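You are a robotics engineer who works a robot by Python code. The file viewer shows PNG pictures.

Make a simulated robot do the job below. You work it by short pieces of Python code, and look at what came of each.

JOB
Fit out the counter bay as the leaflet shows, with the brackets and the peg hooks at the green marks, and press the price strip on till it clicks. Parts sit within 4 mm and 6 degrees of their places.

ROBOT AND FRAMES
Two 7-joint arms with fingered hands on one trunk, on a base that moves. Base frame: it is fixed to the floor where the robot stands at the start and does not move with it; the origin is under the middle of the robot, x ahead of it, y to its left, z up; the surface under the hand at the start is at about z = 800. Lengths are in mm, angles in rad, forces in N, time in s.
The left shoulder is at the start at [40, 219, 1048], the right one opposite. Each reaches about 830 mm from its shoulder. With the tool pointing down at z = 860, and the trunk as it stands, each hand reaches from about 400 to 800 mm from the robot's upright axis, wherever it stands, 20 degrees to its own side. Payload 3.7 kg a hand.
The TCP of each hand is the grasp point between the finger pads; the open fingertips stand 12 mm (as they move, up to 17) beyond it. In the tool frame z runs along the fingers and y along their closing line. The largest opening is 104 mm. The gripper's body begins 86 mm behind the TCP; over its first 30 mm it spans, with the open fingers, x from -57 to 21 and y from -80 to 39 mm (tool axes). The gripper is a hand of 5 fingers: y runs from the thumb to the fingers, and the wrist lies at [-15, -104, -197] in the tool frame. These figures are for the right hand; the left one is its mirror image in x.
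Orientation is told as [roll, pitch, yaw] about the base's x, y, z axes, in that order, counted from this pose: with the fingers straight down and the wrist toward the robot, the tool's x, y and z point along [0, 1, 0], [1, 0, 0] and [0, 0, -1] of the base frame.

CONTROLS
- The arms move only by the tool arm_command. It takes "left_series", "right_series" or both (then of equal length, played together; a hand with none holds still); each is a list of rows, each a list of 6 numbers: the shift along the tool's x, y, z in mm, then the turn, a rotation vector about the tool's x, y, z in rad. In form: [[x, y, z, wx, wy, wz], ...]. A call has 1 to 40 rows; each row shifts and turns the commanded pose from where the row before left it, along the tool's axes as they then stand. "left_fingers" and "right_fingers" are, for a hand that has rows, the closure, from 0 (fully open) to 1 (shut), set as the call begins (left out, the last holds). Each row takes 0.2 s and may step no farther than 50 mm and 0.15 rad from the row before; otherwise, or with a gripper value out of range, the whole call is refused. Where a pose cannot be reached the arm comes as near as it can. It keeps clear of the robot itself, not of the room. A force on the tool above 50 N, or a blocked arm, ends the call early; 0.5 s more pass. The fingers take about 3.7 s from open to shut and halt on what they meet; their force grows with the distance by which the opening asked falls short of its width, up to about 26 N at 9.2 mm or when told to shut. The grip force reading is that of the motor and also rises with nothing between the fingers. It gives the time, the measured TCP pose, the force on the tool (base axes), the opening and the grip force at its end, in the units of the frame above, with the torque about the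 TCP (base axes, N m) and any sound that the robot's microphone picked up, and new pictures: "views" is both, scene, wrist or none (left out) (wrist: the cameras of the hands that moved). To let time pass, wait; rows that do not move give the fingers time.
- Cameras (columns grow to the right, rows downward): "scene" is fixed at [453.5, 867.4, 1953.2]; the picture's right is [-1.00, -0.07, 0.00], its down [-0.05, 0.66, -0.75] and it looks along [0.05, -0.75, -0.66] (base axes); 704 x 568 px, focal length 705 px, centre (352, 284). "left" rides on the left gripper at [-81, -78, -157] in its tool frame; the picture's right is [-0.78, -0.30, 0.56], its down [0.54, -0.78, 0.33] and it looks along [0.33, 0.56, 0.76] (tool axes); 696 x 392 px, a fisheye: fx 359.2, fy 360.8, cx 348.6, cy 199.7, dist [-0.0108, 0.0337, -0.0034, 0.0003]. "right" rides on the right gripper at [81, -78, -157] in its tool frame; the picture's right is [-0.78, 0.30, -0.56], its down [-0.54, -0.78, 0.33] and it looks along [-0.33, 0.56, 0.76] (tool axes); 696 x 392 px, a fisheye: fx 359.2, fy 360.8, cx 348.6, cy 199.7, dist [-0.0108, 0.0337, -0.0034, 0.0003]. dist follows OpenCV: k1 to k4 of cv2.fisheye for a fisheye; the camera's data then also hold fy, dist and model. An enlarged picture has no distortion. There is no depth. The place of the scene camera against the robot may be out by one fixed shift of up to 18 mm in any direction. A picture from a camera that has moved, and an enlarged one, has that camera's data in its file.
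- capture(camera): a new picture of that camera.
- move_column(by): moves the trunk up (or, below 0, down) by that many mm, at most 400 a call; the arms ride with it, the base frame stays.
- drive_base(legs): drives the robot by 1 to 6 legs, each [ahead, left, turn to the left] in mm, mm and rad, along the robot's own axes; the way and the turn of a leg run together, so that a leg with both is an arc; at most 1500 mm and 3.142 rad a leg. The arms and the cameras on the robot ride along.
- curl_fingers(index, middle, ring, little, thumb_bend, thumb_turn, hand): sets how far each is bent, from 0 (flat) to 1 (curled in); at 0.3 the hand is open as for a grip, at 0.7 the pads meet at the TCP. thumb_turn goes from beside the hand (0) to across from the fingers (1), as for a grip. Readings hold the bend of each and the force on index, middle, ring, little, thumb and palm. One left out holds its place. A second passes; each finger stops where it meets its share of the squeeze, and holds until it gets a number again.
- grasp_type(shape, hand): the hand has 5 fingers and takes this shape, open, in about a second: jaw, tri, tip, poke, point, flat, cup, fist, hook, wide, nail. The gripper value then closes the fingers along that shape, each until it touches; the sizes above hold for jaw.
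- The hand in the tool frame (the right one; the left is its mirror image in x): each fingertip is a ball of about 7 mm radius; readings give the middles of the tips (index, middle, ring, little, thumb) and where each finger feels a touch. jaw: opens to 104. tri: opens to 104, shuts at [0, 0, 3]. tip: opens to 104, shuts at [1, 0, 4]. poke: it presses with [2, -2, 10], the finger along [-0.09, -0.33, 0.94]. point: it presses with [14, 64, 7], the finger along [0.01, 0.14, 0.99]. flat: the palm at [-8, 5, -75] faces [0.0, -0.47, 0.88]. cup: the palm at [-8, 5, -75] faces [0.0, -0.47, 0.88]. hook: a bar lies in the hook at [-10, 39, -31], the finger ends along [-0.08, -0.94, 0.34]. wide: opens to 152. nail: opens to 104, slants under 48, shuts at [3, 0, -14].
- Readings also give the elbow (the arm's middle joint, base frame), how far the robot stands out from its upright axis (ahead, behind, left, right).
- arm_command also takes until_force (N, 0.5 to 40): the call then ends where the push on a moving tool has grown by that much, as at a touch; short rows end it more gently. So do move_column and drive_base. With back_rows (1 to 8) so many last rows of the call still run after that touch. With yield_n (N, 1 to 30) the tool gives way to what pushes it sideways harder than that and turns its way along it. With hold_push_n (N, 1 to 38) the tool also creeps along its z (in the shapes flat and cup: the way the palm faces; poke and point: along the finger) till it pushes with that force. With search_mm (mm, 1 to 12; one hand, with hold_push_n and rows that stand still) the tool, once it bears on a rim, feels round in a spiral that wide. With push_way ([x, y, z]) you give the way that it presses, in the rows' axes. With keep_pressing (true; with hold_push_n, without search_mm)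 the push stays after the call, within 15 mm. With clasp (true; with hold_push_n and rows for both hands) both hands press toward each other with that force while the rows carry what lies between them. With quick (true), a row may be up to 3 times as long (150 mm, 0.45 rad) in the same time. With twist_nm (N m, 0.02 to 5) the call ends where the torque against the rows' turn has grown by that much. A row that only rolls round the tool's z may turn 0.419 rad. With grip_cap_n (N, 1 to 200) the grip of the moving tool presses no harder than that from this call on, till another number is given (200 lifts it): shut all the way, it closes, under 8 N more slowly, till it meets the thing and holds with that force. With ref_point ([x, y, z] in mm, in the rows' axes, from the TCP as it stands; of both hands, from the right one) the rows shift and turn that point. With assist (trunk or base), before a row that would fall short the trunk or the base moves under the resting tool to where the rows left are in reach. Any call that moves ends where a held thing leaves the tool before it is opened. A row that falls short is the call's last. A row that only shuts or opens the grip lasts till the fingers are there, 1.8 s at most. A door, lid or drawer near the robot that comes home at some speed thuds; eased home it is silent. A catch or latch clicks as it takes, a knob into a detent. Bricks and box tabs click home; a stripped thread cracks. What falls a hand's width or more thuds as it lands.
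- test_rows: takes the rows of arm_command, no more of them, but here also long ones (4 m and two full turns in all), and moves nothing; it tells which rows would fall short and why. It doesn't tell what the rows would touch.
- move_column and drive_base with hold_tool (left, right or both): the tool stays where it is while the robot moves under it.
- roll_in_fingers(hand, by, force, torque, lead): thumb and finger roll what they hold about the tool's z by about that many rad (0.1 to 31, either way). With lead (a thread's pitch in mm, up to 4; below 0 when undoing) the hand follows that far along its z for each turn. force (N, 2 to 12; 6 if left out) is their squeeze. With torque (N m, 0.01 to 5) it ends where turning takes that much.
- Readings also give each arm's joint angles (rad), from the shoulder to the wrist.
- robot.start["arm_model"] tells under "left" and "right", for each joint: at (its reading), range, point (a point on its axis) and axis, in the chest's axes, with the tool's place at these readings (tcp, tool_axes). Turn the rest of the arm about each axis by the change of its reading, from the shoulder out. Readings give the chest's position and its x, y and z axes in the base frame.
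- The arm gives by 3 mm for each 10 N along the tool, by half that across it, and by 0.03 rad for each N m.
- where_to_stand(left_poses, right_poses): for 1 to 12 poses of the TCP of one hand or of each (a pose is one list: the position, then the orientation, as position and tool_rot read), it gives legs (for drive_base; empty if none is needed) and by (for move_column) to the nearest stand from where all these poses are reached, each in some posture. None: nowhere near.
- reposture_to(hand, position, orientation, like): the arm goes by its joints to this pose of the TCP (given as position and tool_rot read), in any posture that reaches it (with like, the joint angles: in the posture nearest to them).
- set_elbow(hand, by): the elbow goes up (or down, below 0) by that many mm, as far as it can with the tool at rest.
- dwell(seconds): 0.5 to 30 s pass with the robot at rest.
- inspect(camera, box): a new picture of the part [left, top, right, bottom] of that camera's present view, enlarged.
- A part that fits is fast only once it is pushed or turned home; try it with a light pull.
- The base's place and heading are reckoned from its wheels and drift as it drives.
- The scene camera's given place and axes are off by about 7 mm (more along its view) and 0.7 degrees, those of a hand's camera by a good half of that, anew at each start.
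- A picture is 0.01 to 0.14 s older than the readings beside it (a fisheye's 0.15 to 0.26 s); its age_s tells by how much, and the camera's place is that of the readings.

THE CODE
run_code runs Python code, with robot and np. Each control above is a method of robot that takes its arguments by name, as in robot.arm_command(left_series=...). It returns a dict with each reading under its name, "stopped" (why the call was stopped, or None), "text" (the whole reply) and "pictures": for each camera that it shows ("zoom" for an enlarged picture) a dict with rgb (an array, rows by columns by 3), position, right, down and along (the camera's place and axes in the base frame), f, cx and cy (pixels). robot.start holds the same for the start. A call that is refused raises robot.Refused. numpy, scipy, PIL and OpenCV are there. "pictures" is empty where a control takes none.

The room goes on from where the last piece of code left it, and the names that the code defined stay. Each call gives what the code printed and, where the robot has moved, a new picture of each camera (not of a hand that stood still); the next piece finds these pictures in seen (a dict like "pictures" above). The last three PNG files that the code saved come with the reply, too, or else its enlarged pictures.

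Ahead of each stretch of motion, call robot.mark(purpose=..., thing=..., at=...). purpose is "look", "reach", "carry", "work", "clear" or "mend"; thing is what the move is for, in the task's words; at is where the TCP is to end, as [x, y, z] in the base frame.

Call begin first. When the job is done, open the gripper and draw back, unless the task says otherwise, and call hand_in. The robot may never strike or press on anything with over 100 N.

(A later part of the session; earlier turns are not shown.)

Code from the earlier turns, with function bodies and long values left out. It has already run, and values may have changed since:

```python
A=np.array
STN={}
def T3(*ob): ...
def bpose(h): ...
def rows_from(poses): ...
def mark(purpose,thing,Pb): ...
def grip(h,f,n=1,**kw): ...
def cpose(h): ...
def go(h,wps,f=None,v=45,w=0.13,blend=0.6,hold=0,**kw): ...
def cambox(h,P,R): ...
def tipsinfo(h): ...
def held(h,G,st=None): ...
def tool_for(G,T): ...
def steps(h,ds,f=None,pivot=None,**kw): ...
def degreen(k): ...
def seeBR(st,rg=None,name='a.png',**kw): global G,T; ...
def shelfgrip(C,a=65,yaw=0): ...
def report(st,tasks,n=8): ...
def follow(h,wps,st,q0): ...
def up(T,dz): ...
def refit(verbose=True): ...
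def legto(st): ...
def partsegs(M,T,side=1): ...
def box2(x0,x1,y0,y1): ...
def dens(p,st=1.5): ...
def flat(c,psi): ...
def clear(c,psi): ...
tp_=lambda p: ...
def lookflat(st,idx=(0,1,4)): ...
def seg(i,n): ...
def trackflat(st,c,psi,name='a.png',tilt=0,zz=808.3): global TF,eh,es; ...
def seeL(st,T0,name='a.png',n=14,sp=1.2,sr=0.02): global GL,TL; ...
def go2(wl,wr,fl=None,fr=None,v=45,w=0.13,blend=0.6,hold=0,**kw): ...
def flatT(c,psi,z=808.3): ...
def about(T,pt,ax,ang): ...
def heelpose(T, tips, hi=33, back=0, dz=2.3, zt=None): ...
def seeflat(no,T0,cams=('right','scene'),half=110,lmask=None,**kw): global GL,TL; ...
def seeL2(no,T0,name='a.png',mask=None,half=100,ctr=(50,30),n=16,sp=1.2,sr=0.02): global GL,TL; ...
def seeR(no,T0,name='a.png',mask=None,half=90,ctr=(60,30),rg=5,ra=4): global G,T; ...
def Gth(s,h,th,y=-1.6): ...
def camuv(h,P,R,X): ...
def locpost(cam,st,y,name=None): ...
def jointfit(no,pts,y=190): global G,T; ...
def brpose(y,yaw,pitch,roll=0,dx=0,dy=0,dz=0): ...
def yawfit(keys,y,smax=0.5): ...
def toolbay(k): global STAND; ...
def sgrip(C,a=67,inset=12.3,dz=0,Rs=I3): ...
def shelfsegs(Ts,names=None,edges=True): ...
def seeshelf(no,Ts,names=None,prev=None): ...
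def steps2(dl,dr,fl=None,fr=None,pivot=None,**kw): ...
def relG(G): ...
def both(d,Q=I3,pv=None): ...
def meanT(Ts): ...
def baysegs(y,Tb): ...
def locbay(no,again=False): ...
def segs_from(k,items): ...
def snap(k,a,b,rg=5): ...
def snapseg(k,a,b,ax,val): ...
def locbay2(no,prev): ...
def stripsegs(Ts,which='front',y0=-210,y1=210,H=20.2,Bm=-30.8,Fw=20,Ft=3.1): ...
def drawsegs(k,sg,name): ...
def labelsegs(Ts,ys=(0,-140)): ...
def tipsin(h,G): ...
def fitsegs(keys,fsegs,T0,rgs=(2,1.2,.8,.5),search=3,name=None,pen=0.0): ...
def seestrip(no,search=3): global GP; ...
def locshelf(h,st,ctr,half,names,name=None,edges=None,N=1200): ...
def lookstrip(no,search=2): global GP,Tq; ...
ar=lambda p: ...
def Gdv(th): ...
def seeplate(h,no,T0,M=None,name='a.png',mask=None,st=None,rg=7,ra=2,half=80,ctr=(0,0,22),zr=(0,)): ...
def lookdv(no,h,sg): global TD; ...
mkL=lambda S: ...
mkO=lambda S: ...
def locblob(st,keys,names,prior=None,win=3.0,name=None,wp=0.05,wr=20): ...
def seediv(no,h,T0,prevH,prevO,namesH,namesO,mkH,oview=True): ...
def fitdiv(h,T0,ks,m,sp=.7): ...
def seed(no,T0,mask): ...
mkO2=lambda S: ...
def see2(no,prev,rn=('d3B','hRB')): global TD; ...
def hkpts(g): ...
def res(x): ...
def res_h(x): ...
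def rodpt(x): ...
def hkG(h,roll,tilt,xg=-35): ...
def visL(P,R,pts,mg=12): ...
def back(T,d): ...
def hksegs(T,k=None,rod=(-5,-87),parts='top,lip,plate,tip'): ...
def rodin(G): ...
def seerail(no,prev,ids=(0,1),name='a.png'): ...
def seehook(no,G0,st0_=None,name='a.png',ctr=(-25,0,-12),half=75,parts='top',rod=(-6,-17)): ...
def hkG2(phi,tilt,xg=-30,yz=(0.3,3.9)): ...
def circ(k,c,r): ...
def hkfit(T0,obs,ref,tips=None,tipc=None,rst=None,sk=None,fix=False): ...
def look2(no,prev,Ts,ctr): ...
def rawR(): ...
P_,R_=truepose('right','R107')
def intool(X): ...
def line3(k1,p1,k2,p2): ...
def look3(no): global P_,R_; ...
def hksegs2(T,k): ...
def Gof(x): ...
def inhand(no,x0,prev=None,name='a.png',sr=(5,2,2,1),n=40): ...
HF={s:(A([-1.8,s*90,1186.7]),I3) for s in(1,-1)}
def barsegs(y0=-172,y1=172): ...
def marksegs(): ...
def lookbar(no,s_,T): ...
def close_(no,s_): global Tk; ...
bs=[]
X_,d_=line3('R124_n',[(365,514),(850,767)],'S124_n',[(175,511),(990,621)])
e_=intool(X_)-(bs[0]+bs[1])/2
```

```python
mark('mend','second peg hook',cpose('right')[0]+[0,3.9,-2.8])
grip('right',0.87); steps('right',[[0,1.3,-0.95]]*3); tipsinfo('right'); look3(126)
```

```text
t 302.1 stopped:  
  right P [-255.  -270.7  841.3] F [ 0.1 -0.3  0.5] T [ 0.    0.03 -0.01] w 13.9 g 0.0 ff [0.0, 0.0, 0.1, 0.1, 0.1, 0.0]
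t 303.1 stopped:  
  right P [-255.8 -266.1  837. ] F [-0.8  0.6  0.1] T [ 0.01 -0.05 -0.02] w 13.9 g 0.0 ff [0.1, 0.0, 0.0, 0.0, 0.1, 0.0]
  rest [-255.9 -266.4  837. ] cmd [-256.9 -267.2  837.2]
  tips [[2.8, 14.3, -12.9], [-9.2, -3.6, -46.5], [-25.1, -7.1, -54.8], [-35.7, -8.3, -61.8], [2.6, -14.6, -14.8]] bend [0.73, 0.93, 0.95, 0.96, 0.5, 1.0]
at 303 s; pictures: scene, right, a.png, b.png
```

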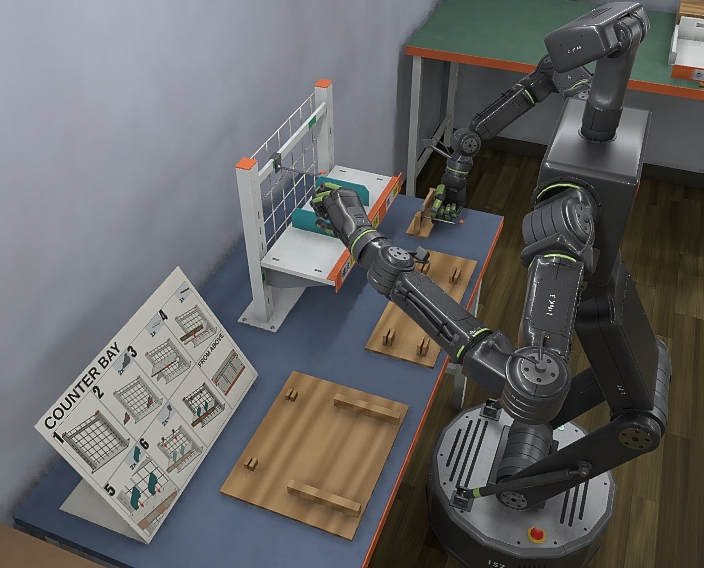

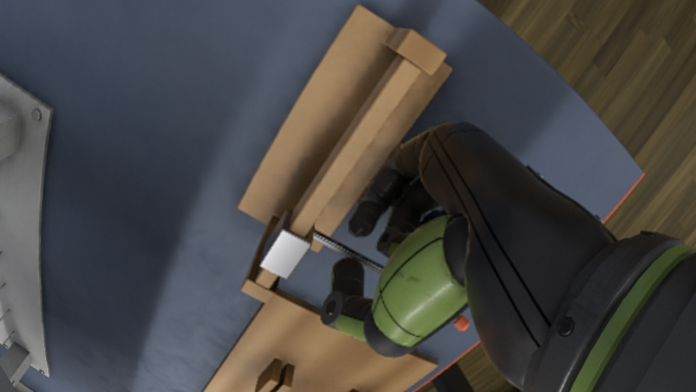

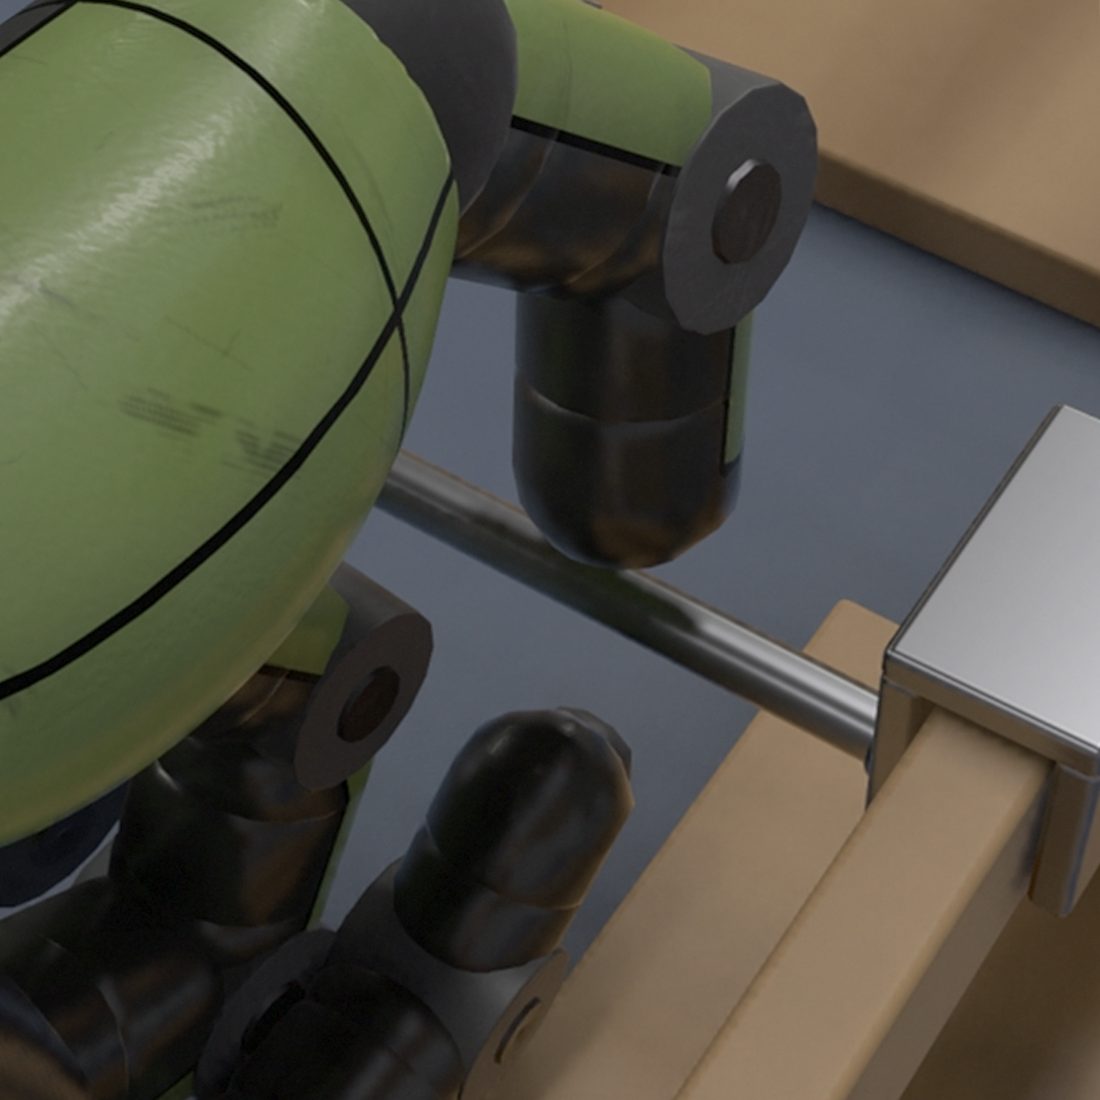

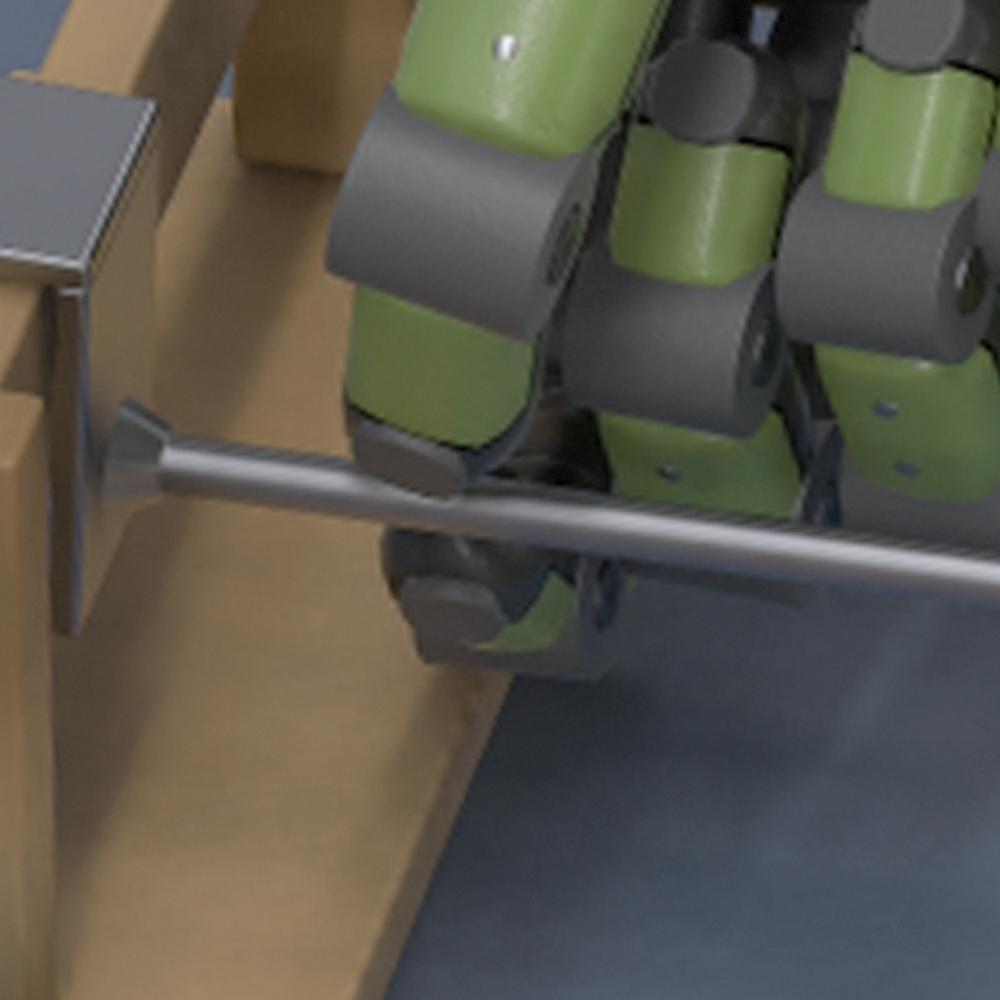

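```python
bs=[]
for n,u1,u2 in[('ball',(528,811),(470,553)),('thumb ball',(626,461),(444,395))]:
    X_,e=T3(('R126_n',u1),('S126_n',u2)); bs.append(intool(X_))
X_,d_=line3('R126_n',[(390,477),(870,724)],'S126_n',[(168,463),(990,574)]); e_=intool(X_)-(bs[0]+bs[1])/2; print(e_)
if 2<e_[2]<4.3 and -3.3<e_[1]<-0.5:
    r=grip('right',1.0,grip_cap_n=6); tipsinfo('right'); look3(127)
```

```text
[-0.05 -3.    3.9 ]
t 304.4 stopped:  {'right_touch': [[0.5, -0.9, -9.2], None, None, None, [-0.1, -5.5, -10.2]]}
  right P [-255.8 -266.4  837.1] F [0.2 0.  0.2] T [ 0.02 -0.02  0.01] w 0.9 g 6.0 ff [3.5, 0.1, 0.0, 0.0, 3.9, 0.0]
  tips [[3.7, 4.5, -14.0], [-9.0, -4.0, -51.2], [-23.5, -7.0, -59.1], [-36.1, -8.2, -65.3], [1.8, -11.6, -15.4]] bend [0.76, 0.95, 0.98, 0.99, 0.5, 1.0]
at 304 s; pictures: scene, right, a.png, b.png
```

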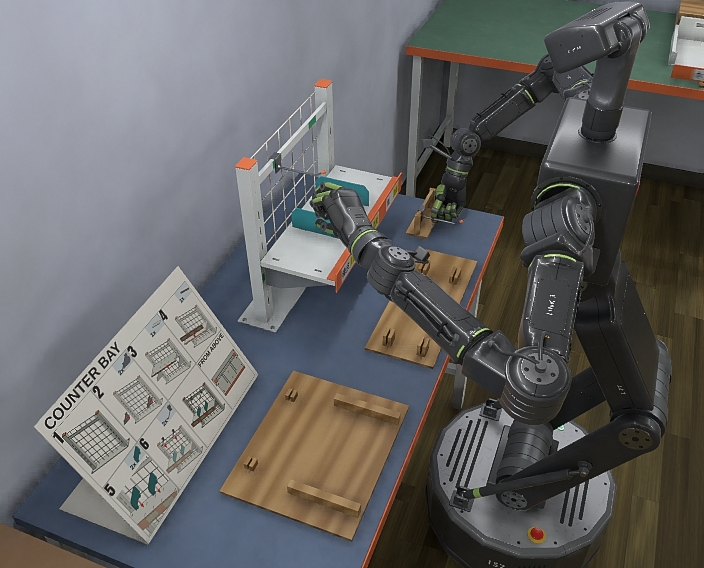

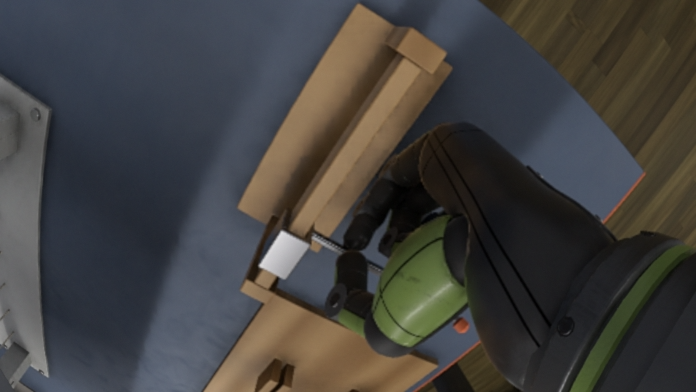

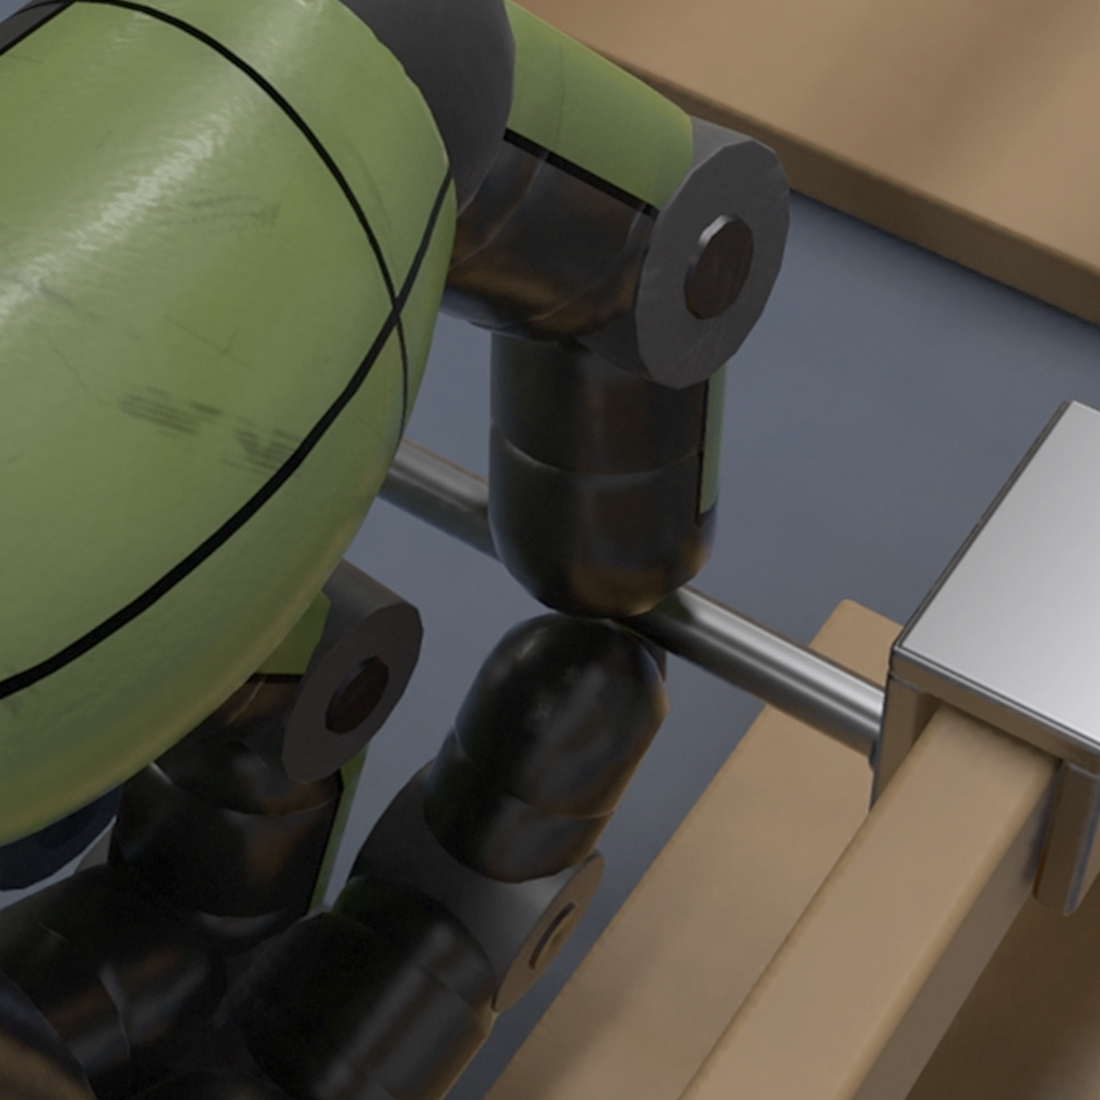

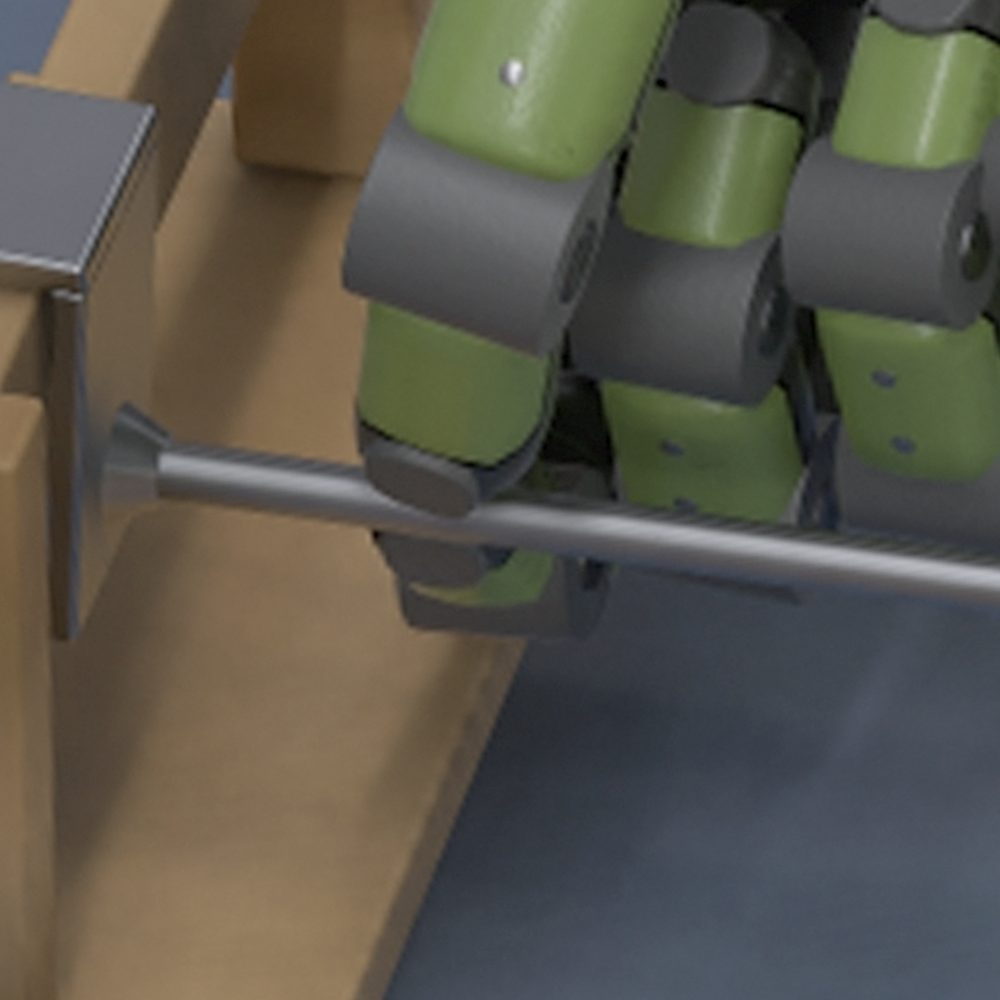

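```python
GK=hkG2(60,0,-31,(-2,-9)); PIN=A([3.0,-2.6,-8.9])
mark('carry','second peg hook',tool_for(Gof([2,-9,2,-26]),HF[-1])[0])
steps('right',[[0,0,2]]*5); tipsinfo('right'); look3(128); XH=inhand(128,[2,-8,1,-26],None,name='c.png')
```

```text
t 305.7 stopped:  {'right_touch': [[3.9, 0.2, -8.7], None, None, None, [0.1, -5.3, -9.1]]}
  right P [-255.7 -268.3  847.1] F [-2.2 -0.1 -1. ] T [-0.01 -0.03 -0.03] w 0.0 g 6.2 ff [5.4, 0.0, 0.0, 0.1, 4.6, 0.0]
  rest [-258.  -266.7  846.1] cmd [-256.9 -267.2  847.2]
  tips [[3.7, 4.5, -14.0], [-9.7, -2.8, -57.9], [-24.9, -4.0, -65.5], [-37.0, -6.4, -70.8], [3.2, -9.5, -15.8]] bend [0.76, 1.0, 1.0, 1.0, 0.5, 1.0]
inhand 0.710 [  1.71  -8.59   2.46 -26.46] pose [-229.6 -274.8  879. ] [ 1.42 -0.16  0.15]
at 306 s; pictures: scene, right, a.png, b.png, c.png
```

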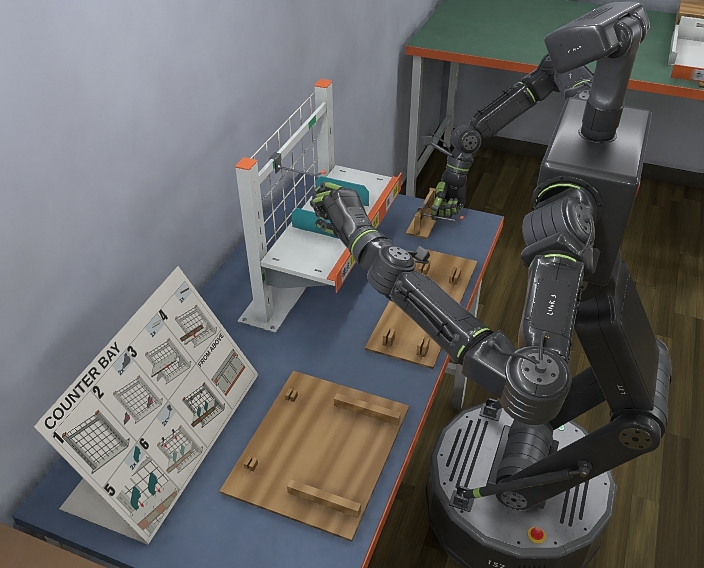

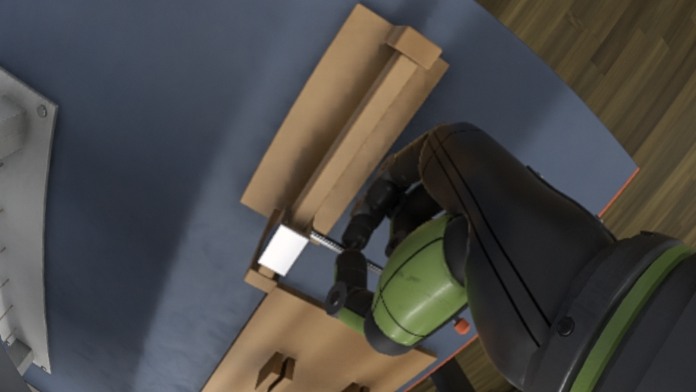

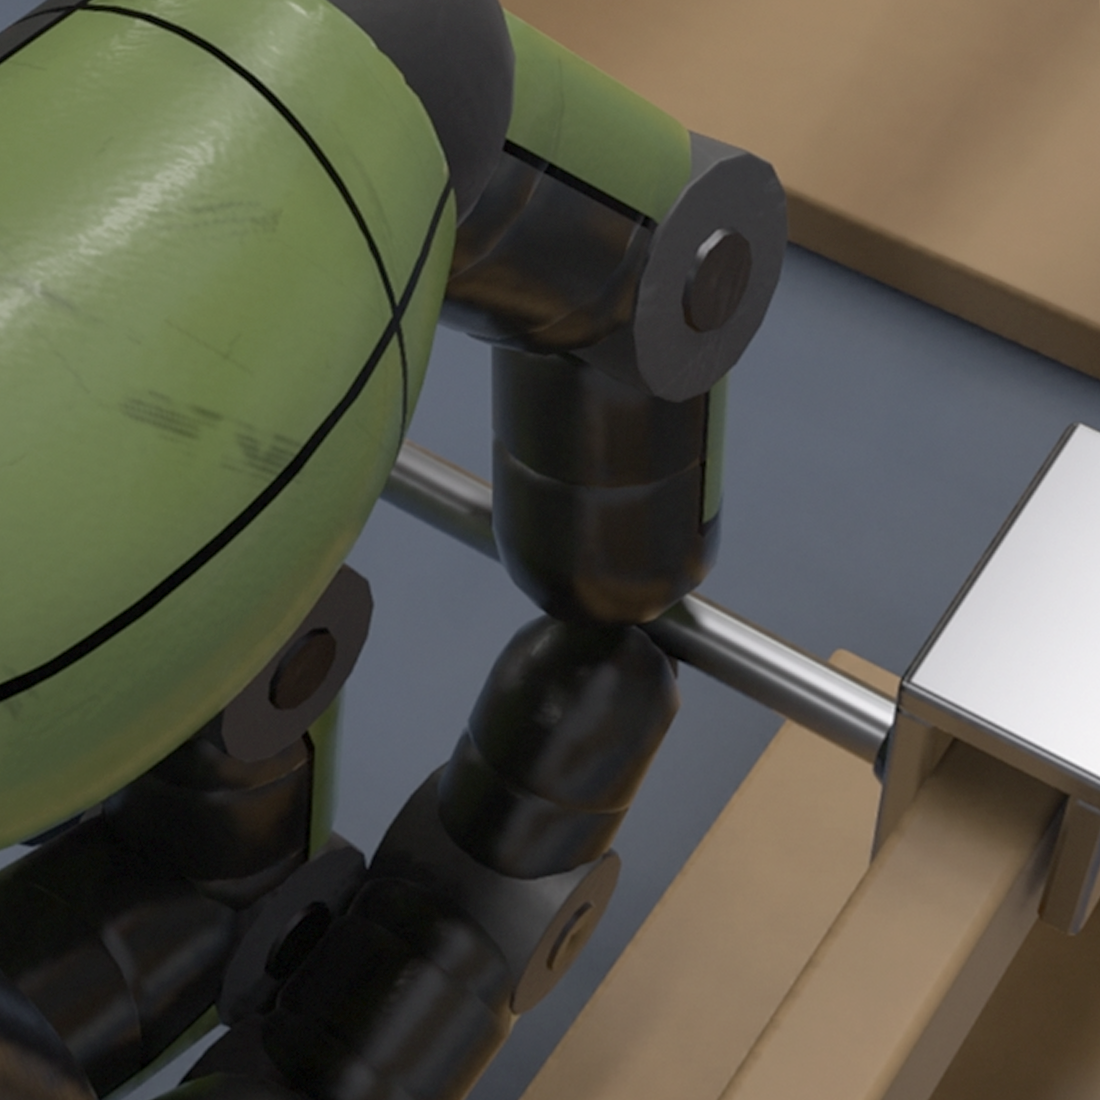

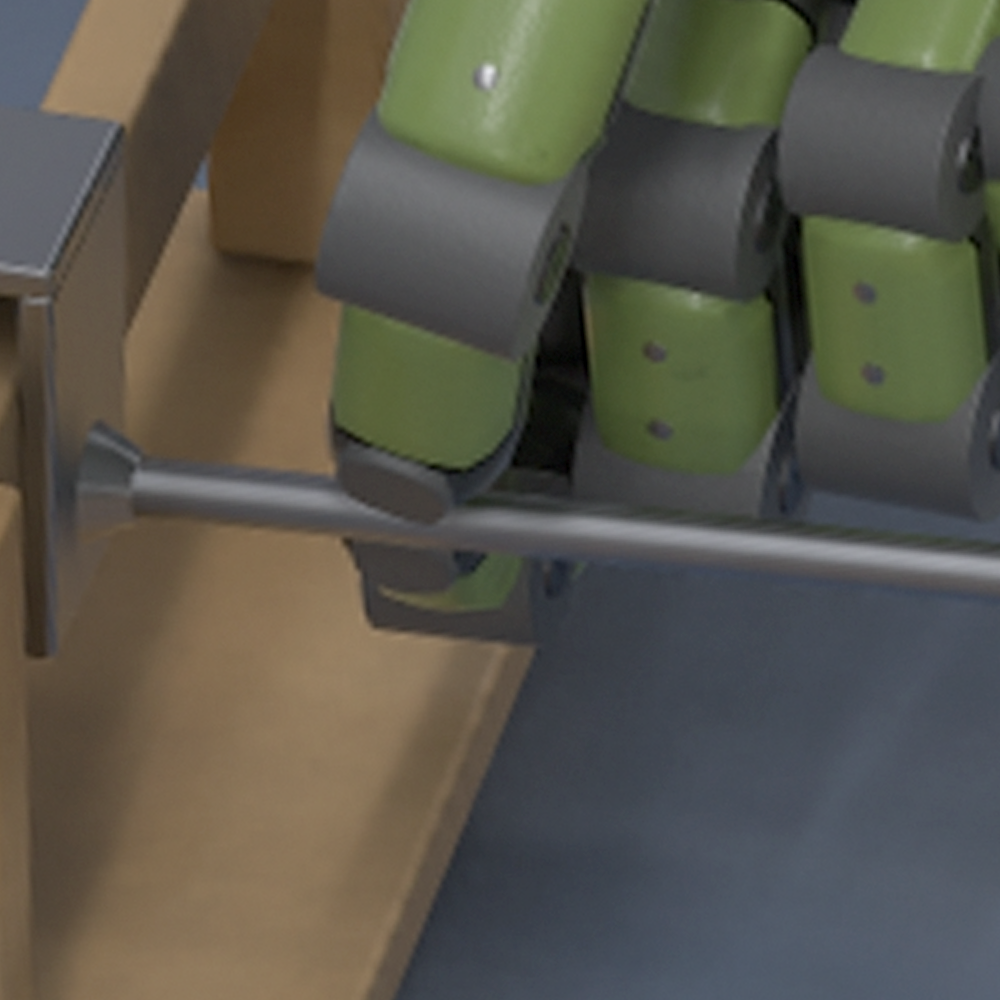

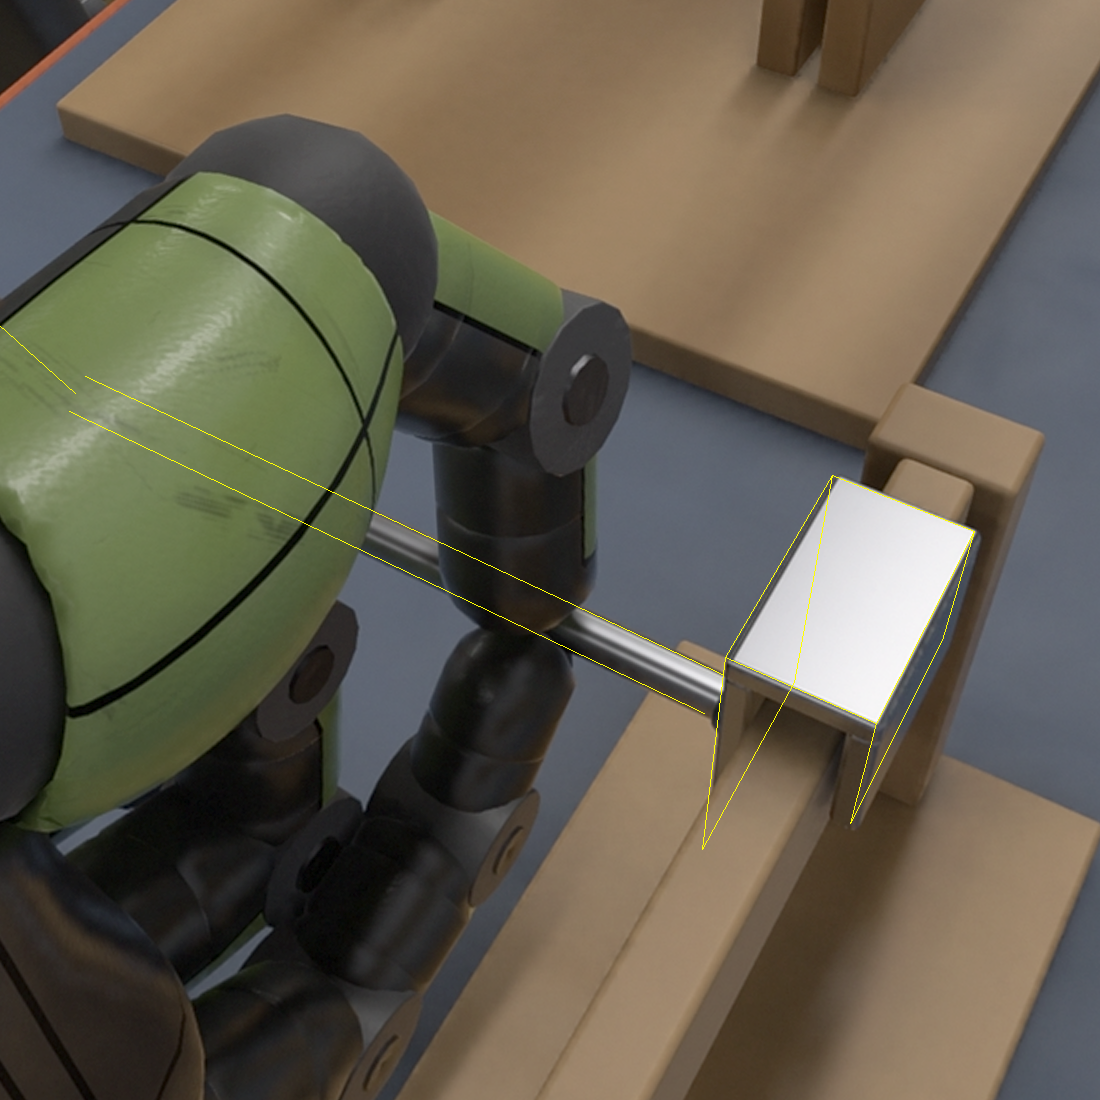

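```python
steps('right',[[-0.6,0,2],[-0.4,0,2.5],[-0.1,0,3],[-0.1,0,3.5],[-0.5,0,5],[-0.7,0,7],[-0.5,0,8],[0,0,5]]); tipsinfo('right'); XH=inhand(129,XH,128)
```

```text
t 307.7 stopped:  {'right_touch': [[1.8, 0.4, -7.4], None, None, None, [1.5, -5.4, -8.8]]}
  right P [-259.6 -267.6  883.4] F [-0.5  0.5 -1. ] T [-0.   -0.05  0.01] w 0.0 g 5.6 ff [4.9, 0.0, 0.0, 0.0, 4.7, 0.1]
  rest [-261.1 -265.6  882.9] cmd [-259.8 -267.2  883.2]
  tips [[5.5, 4.9, -14.0], [-9.7, -2.8, -57.9], [-24.9, -4.0, -65.5], [-37.0, -6.4, -70.8], [3.5, -10.5, -14.6]] bend [0.76, 1.0, 1.0, 1.0, 0.5, 1.0]
inhand 0.733 [  1.67 -11.34   1.08 -26.85] pose [-232.3 -272.2  915.8] [1.3  0.03 3.3 ]
at 308 s; pictures: scene, right, a.png
```

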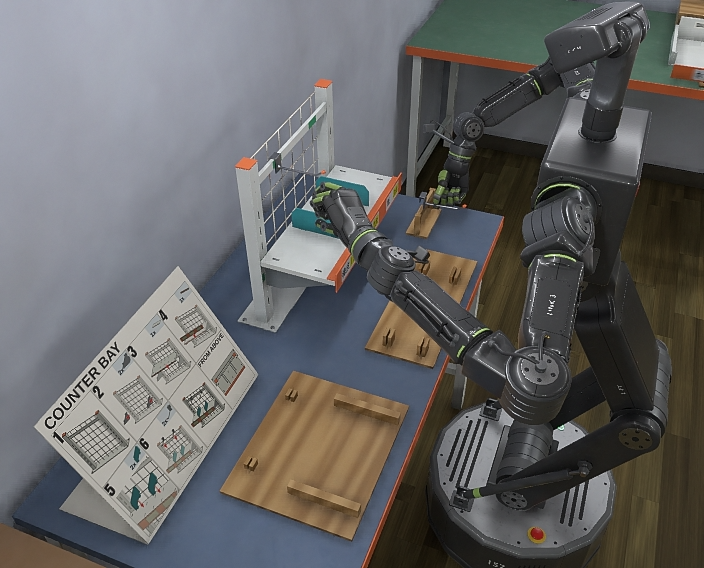

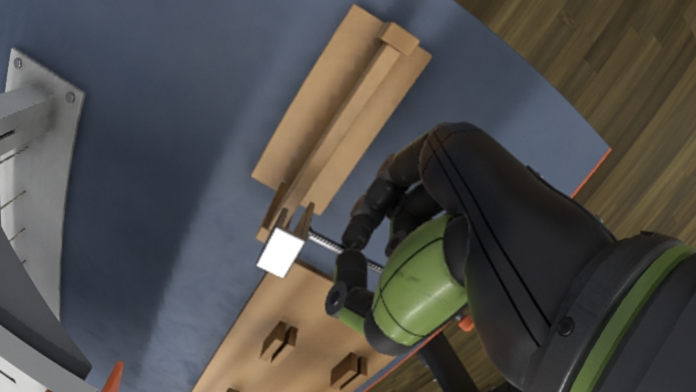

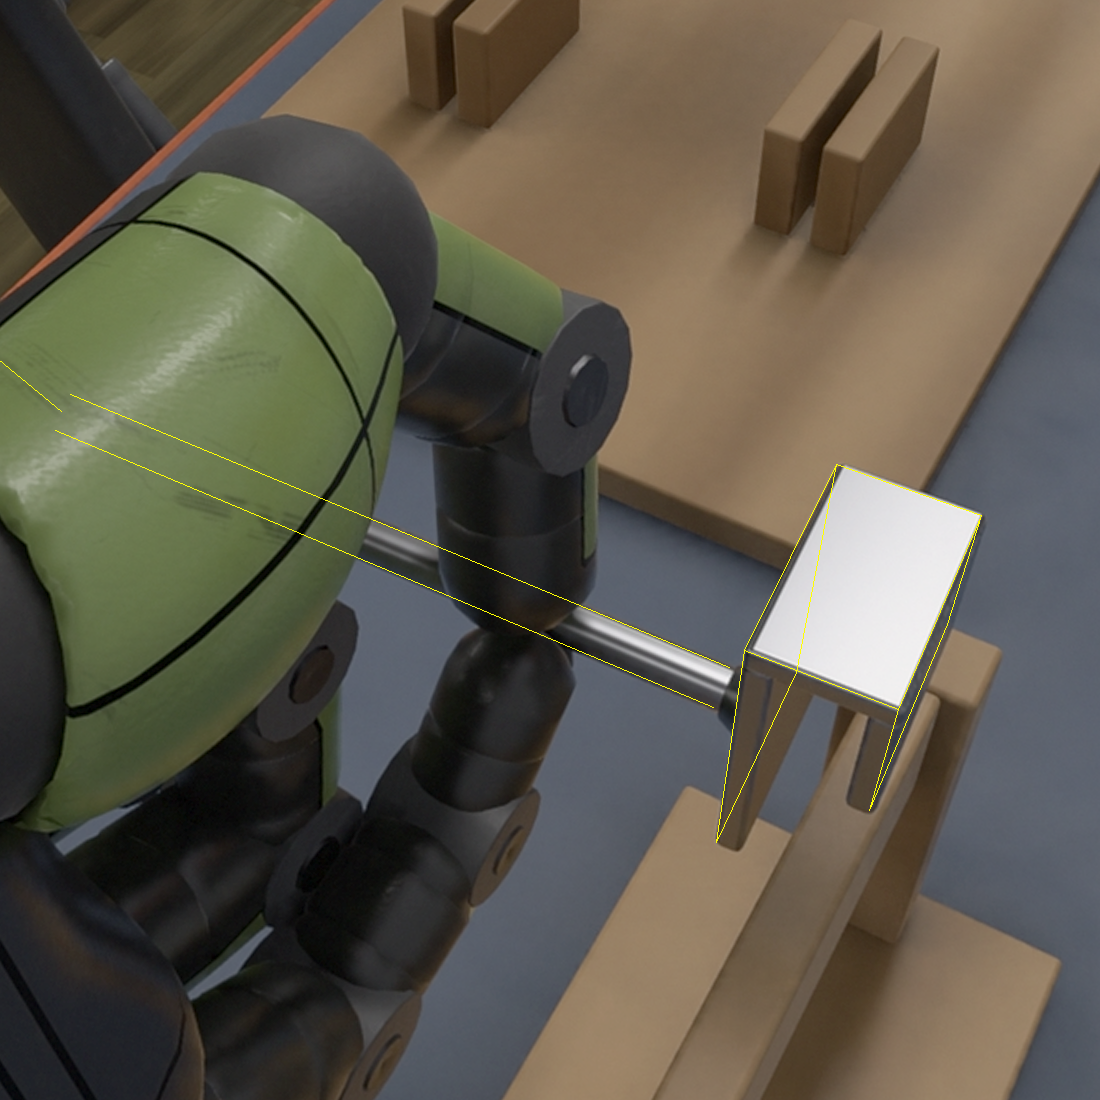

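```python
b=tool_for(Gof(XH),HF[-1]); print(b[0],cambox('right',*b).min(0).round(0),cambox('right',*b).max(0).round(0),max((b[0]+b[1]@[24,y,z])[0] for y in(-68,65) for z in(-60,-129)))
pr2=[(A([-258,-270,1060.]),b[1]),(A([-160,-165,1165.]),b[1]),(b[0]+[-45,-12,26],b[1]),(b[0]+[-10,-1,24],b[1])]
r=robot.test_rows(right_series=rows_from([bpose('right')]+pr2+[up(b,22),b])); print(r['text'])
if r['text'].startswith('every'):
    go('right',pr2,v=28); STN['R130']=np.zeros(6); XH=inhand(130,XH,None,name='c.png'); Tk=held('right',Gof(XH),'R130'); lookbar(130,-1,Tk)
```

```text
[ -30.08   -83.457 1154.345] [   2. -214. 1306.] [  45. -166. 1346.] -15.879150943345968
every row is in reach
right fingertips at the last pose, as now bent (base frame): [[620.0, -584.0, 1160.0], [591.0, -607.0, 1188.0], [573.0, -605.0, 1192.0], [561.0, -603.0, 1195.0], [621.0, -577.0, 1173.0]]
t 312.6 stopped:  {'right_touch': [[2.9, -0.4, -8.0], None, None, None, [1.8, -4.9, -8.9]]}
  right P [ -37.4  -83.  1178.9] F [-0.  -0.5  0.5] T [ 0.03 -0.   -0.01] w 0.0 g 5.9 ff [4.9, 0.0, 0.0, 0.0, 4.7, 0.1]
  rows 20 rest [ -39.8  -82.3 1178.5] err [0.3 2.2 0.2] [-2. -6. -1.]
inhand 0.713 [ -4.65 -10.48  -1.97 -27.06] pose [ -12.6  -85.5 1212. ] [-6.68 -2.85  0.62]
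at 313 s; pictures: scene, right, c.png, a.png, b.png
```

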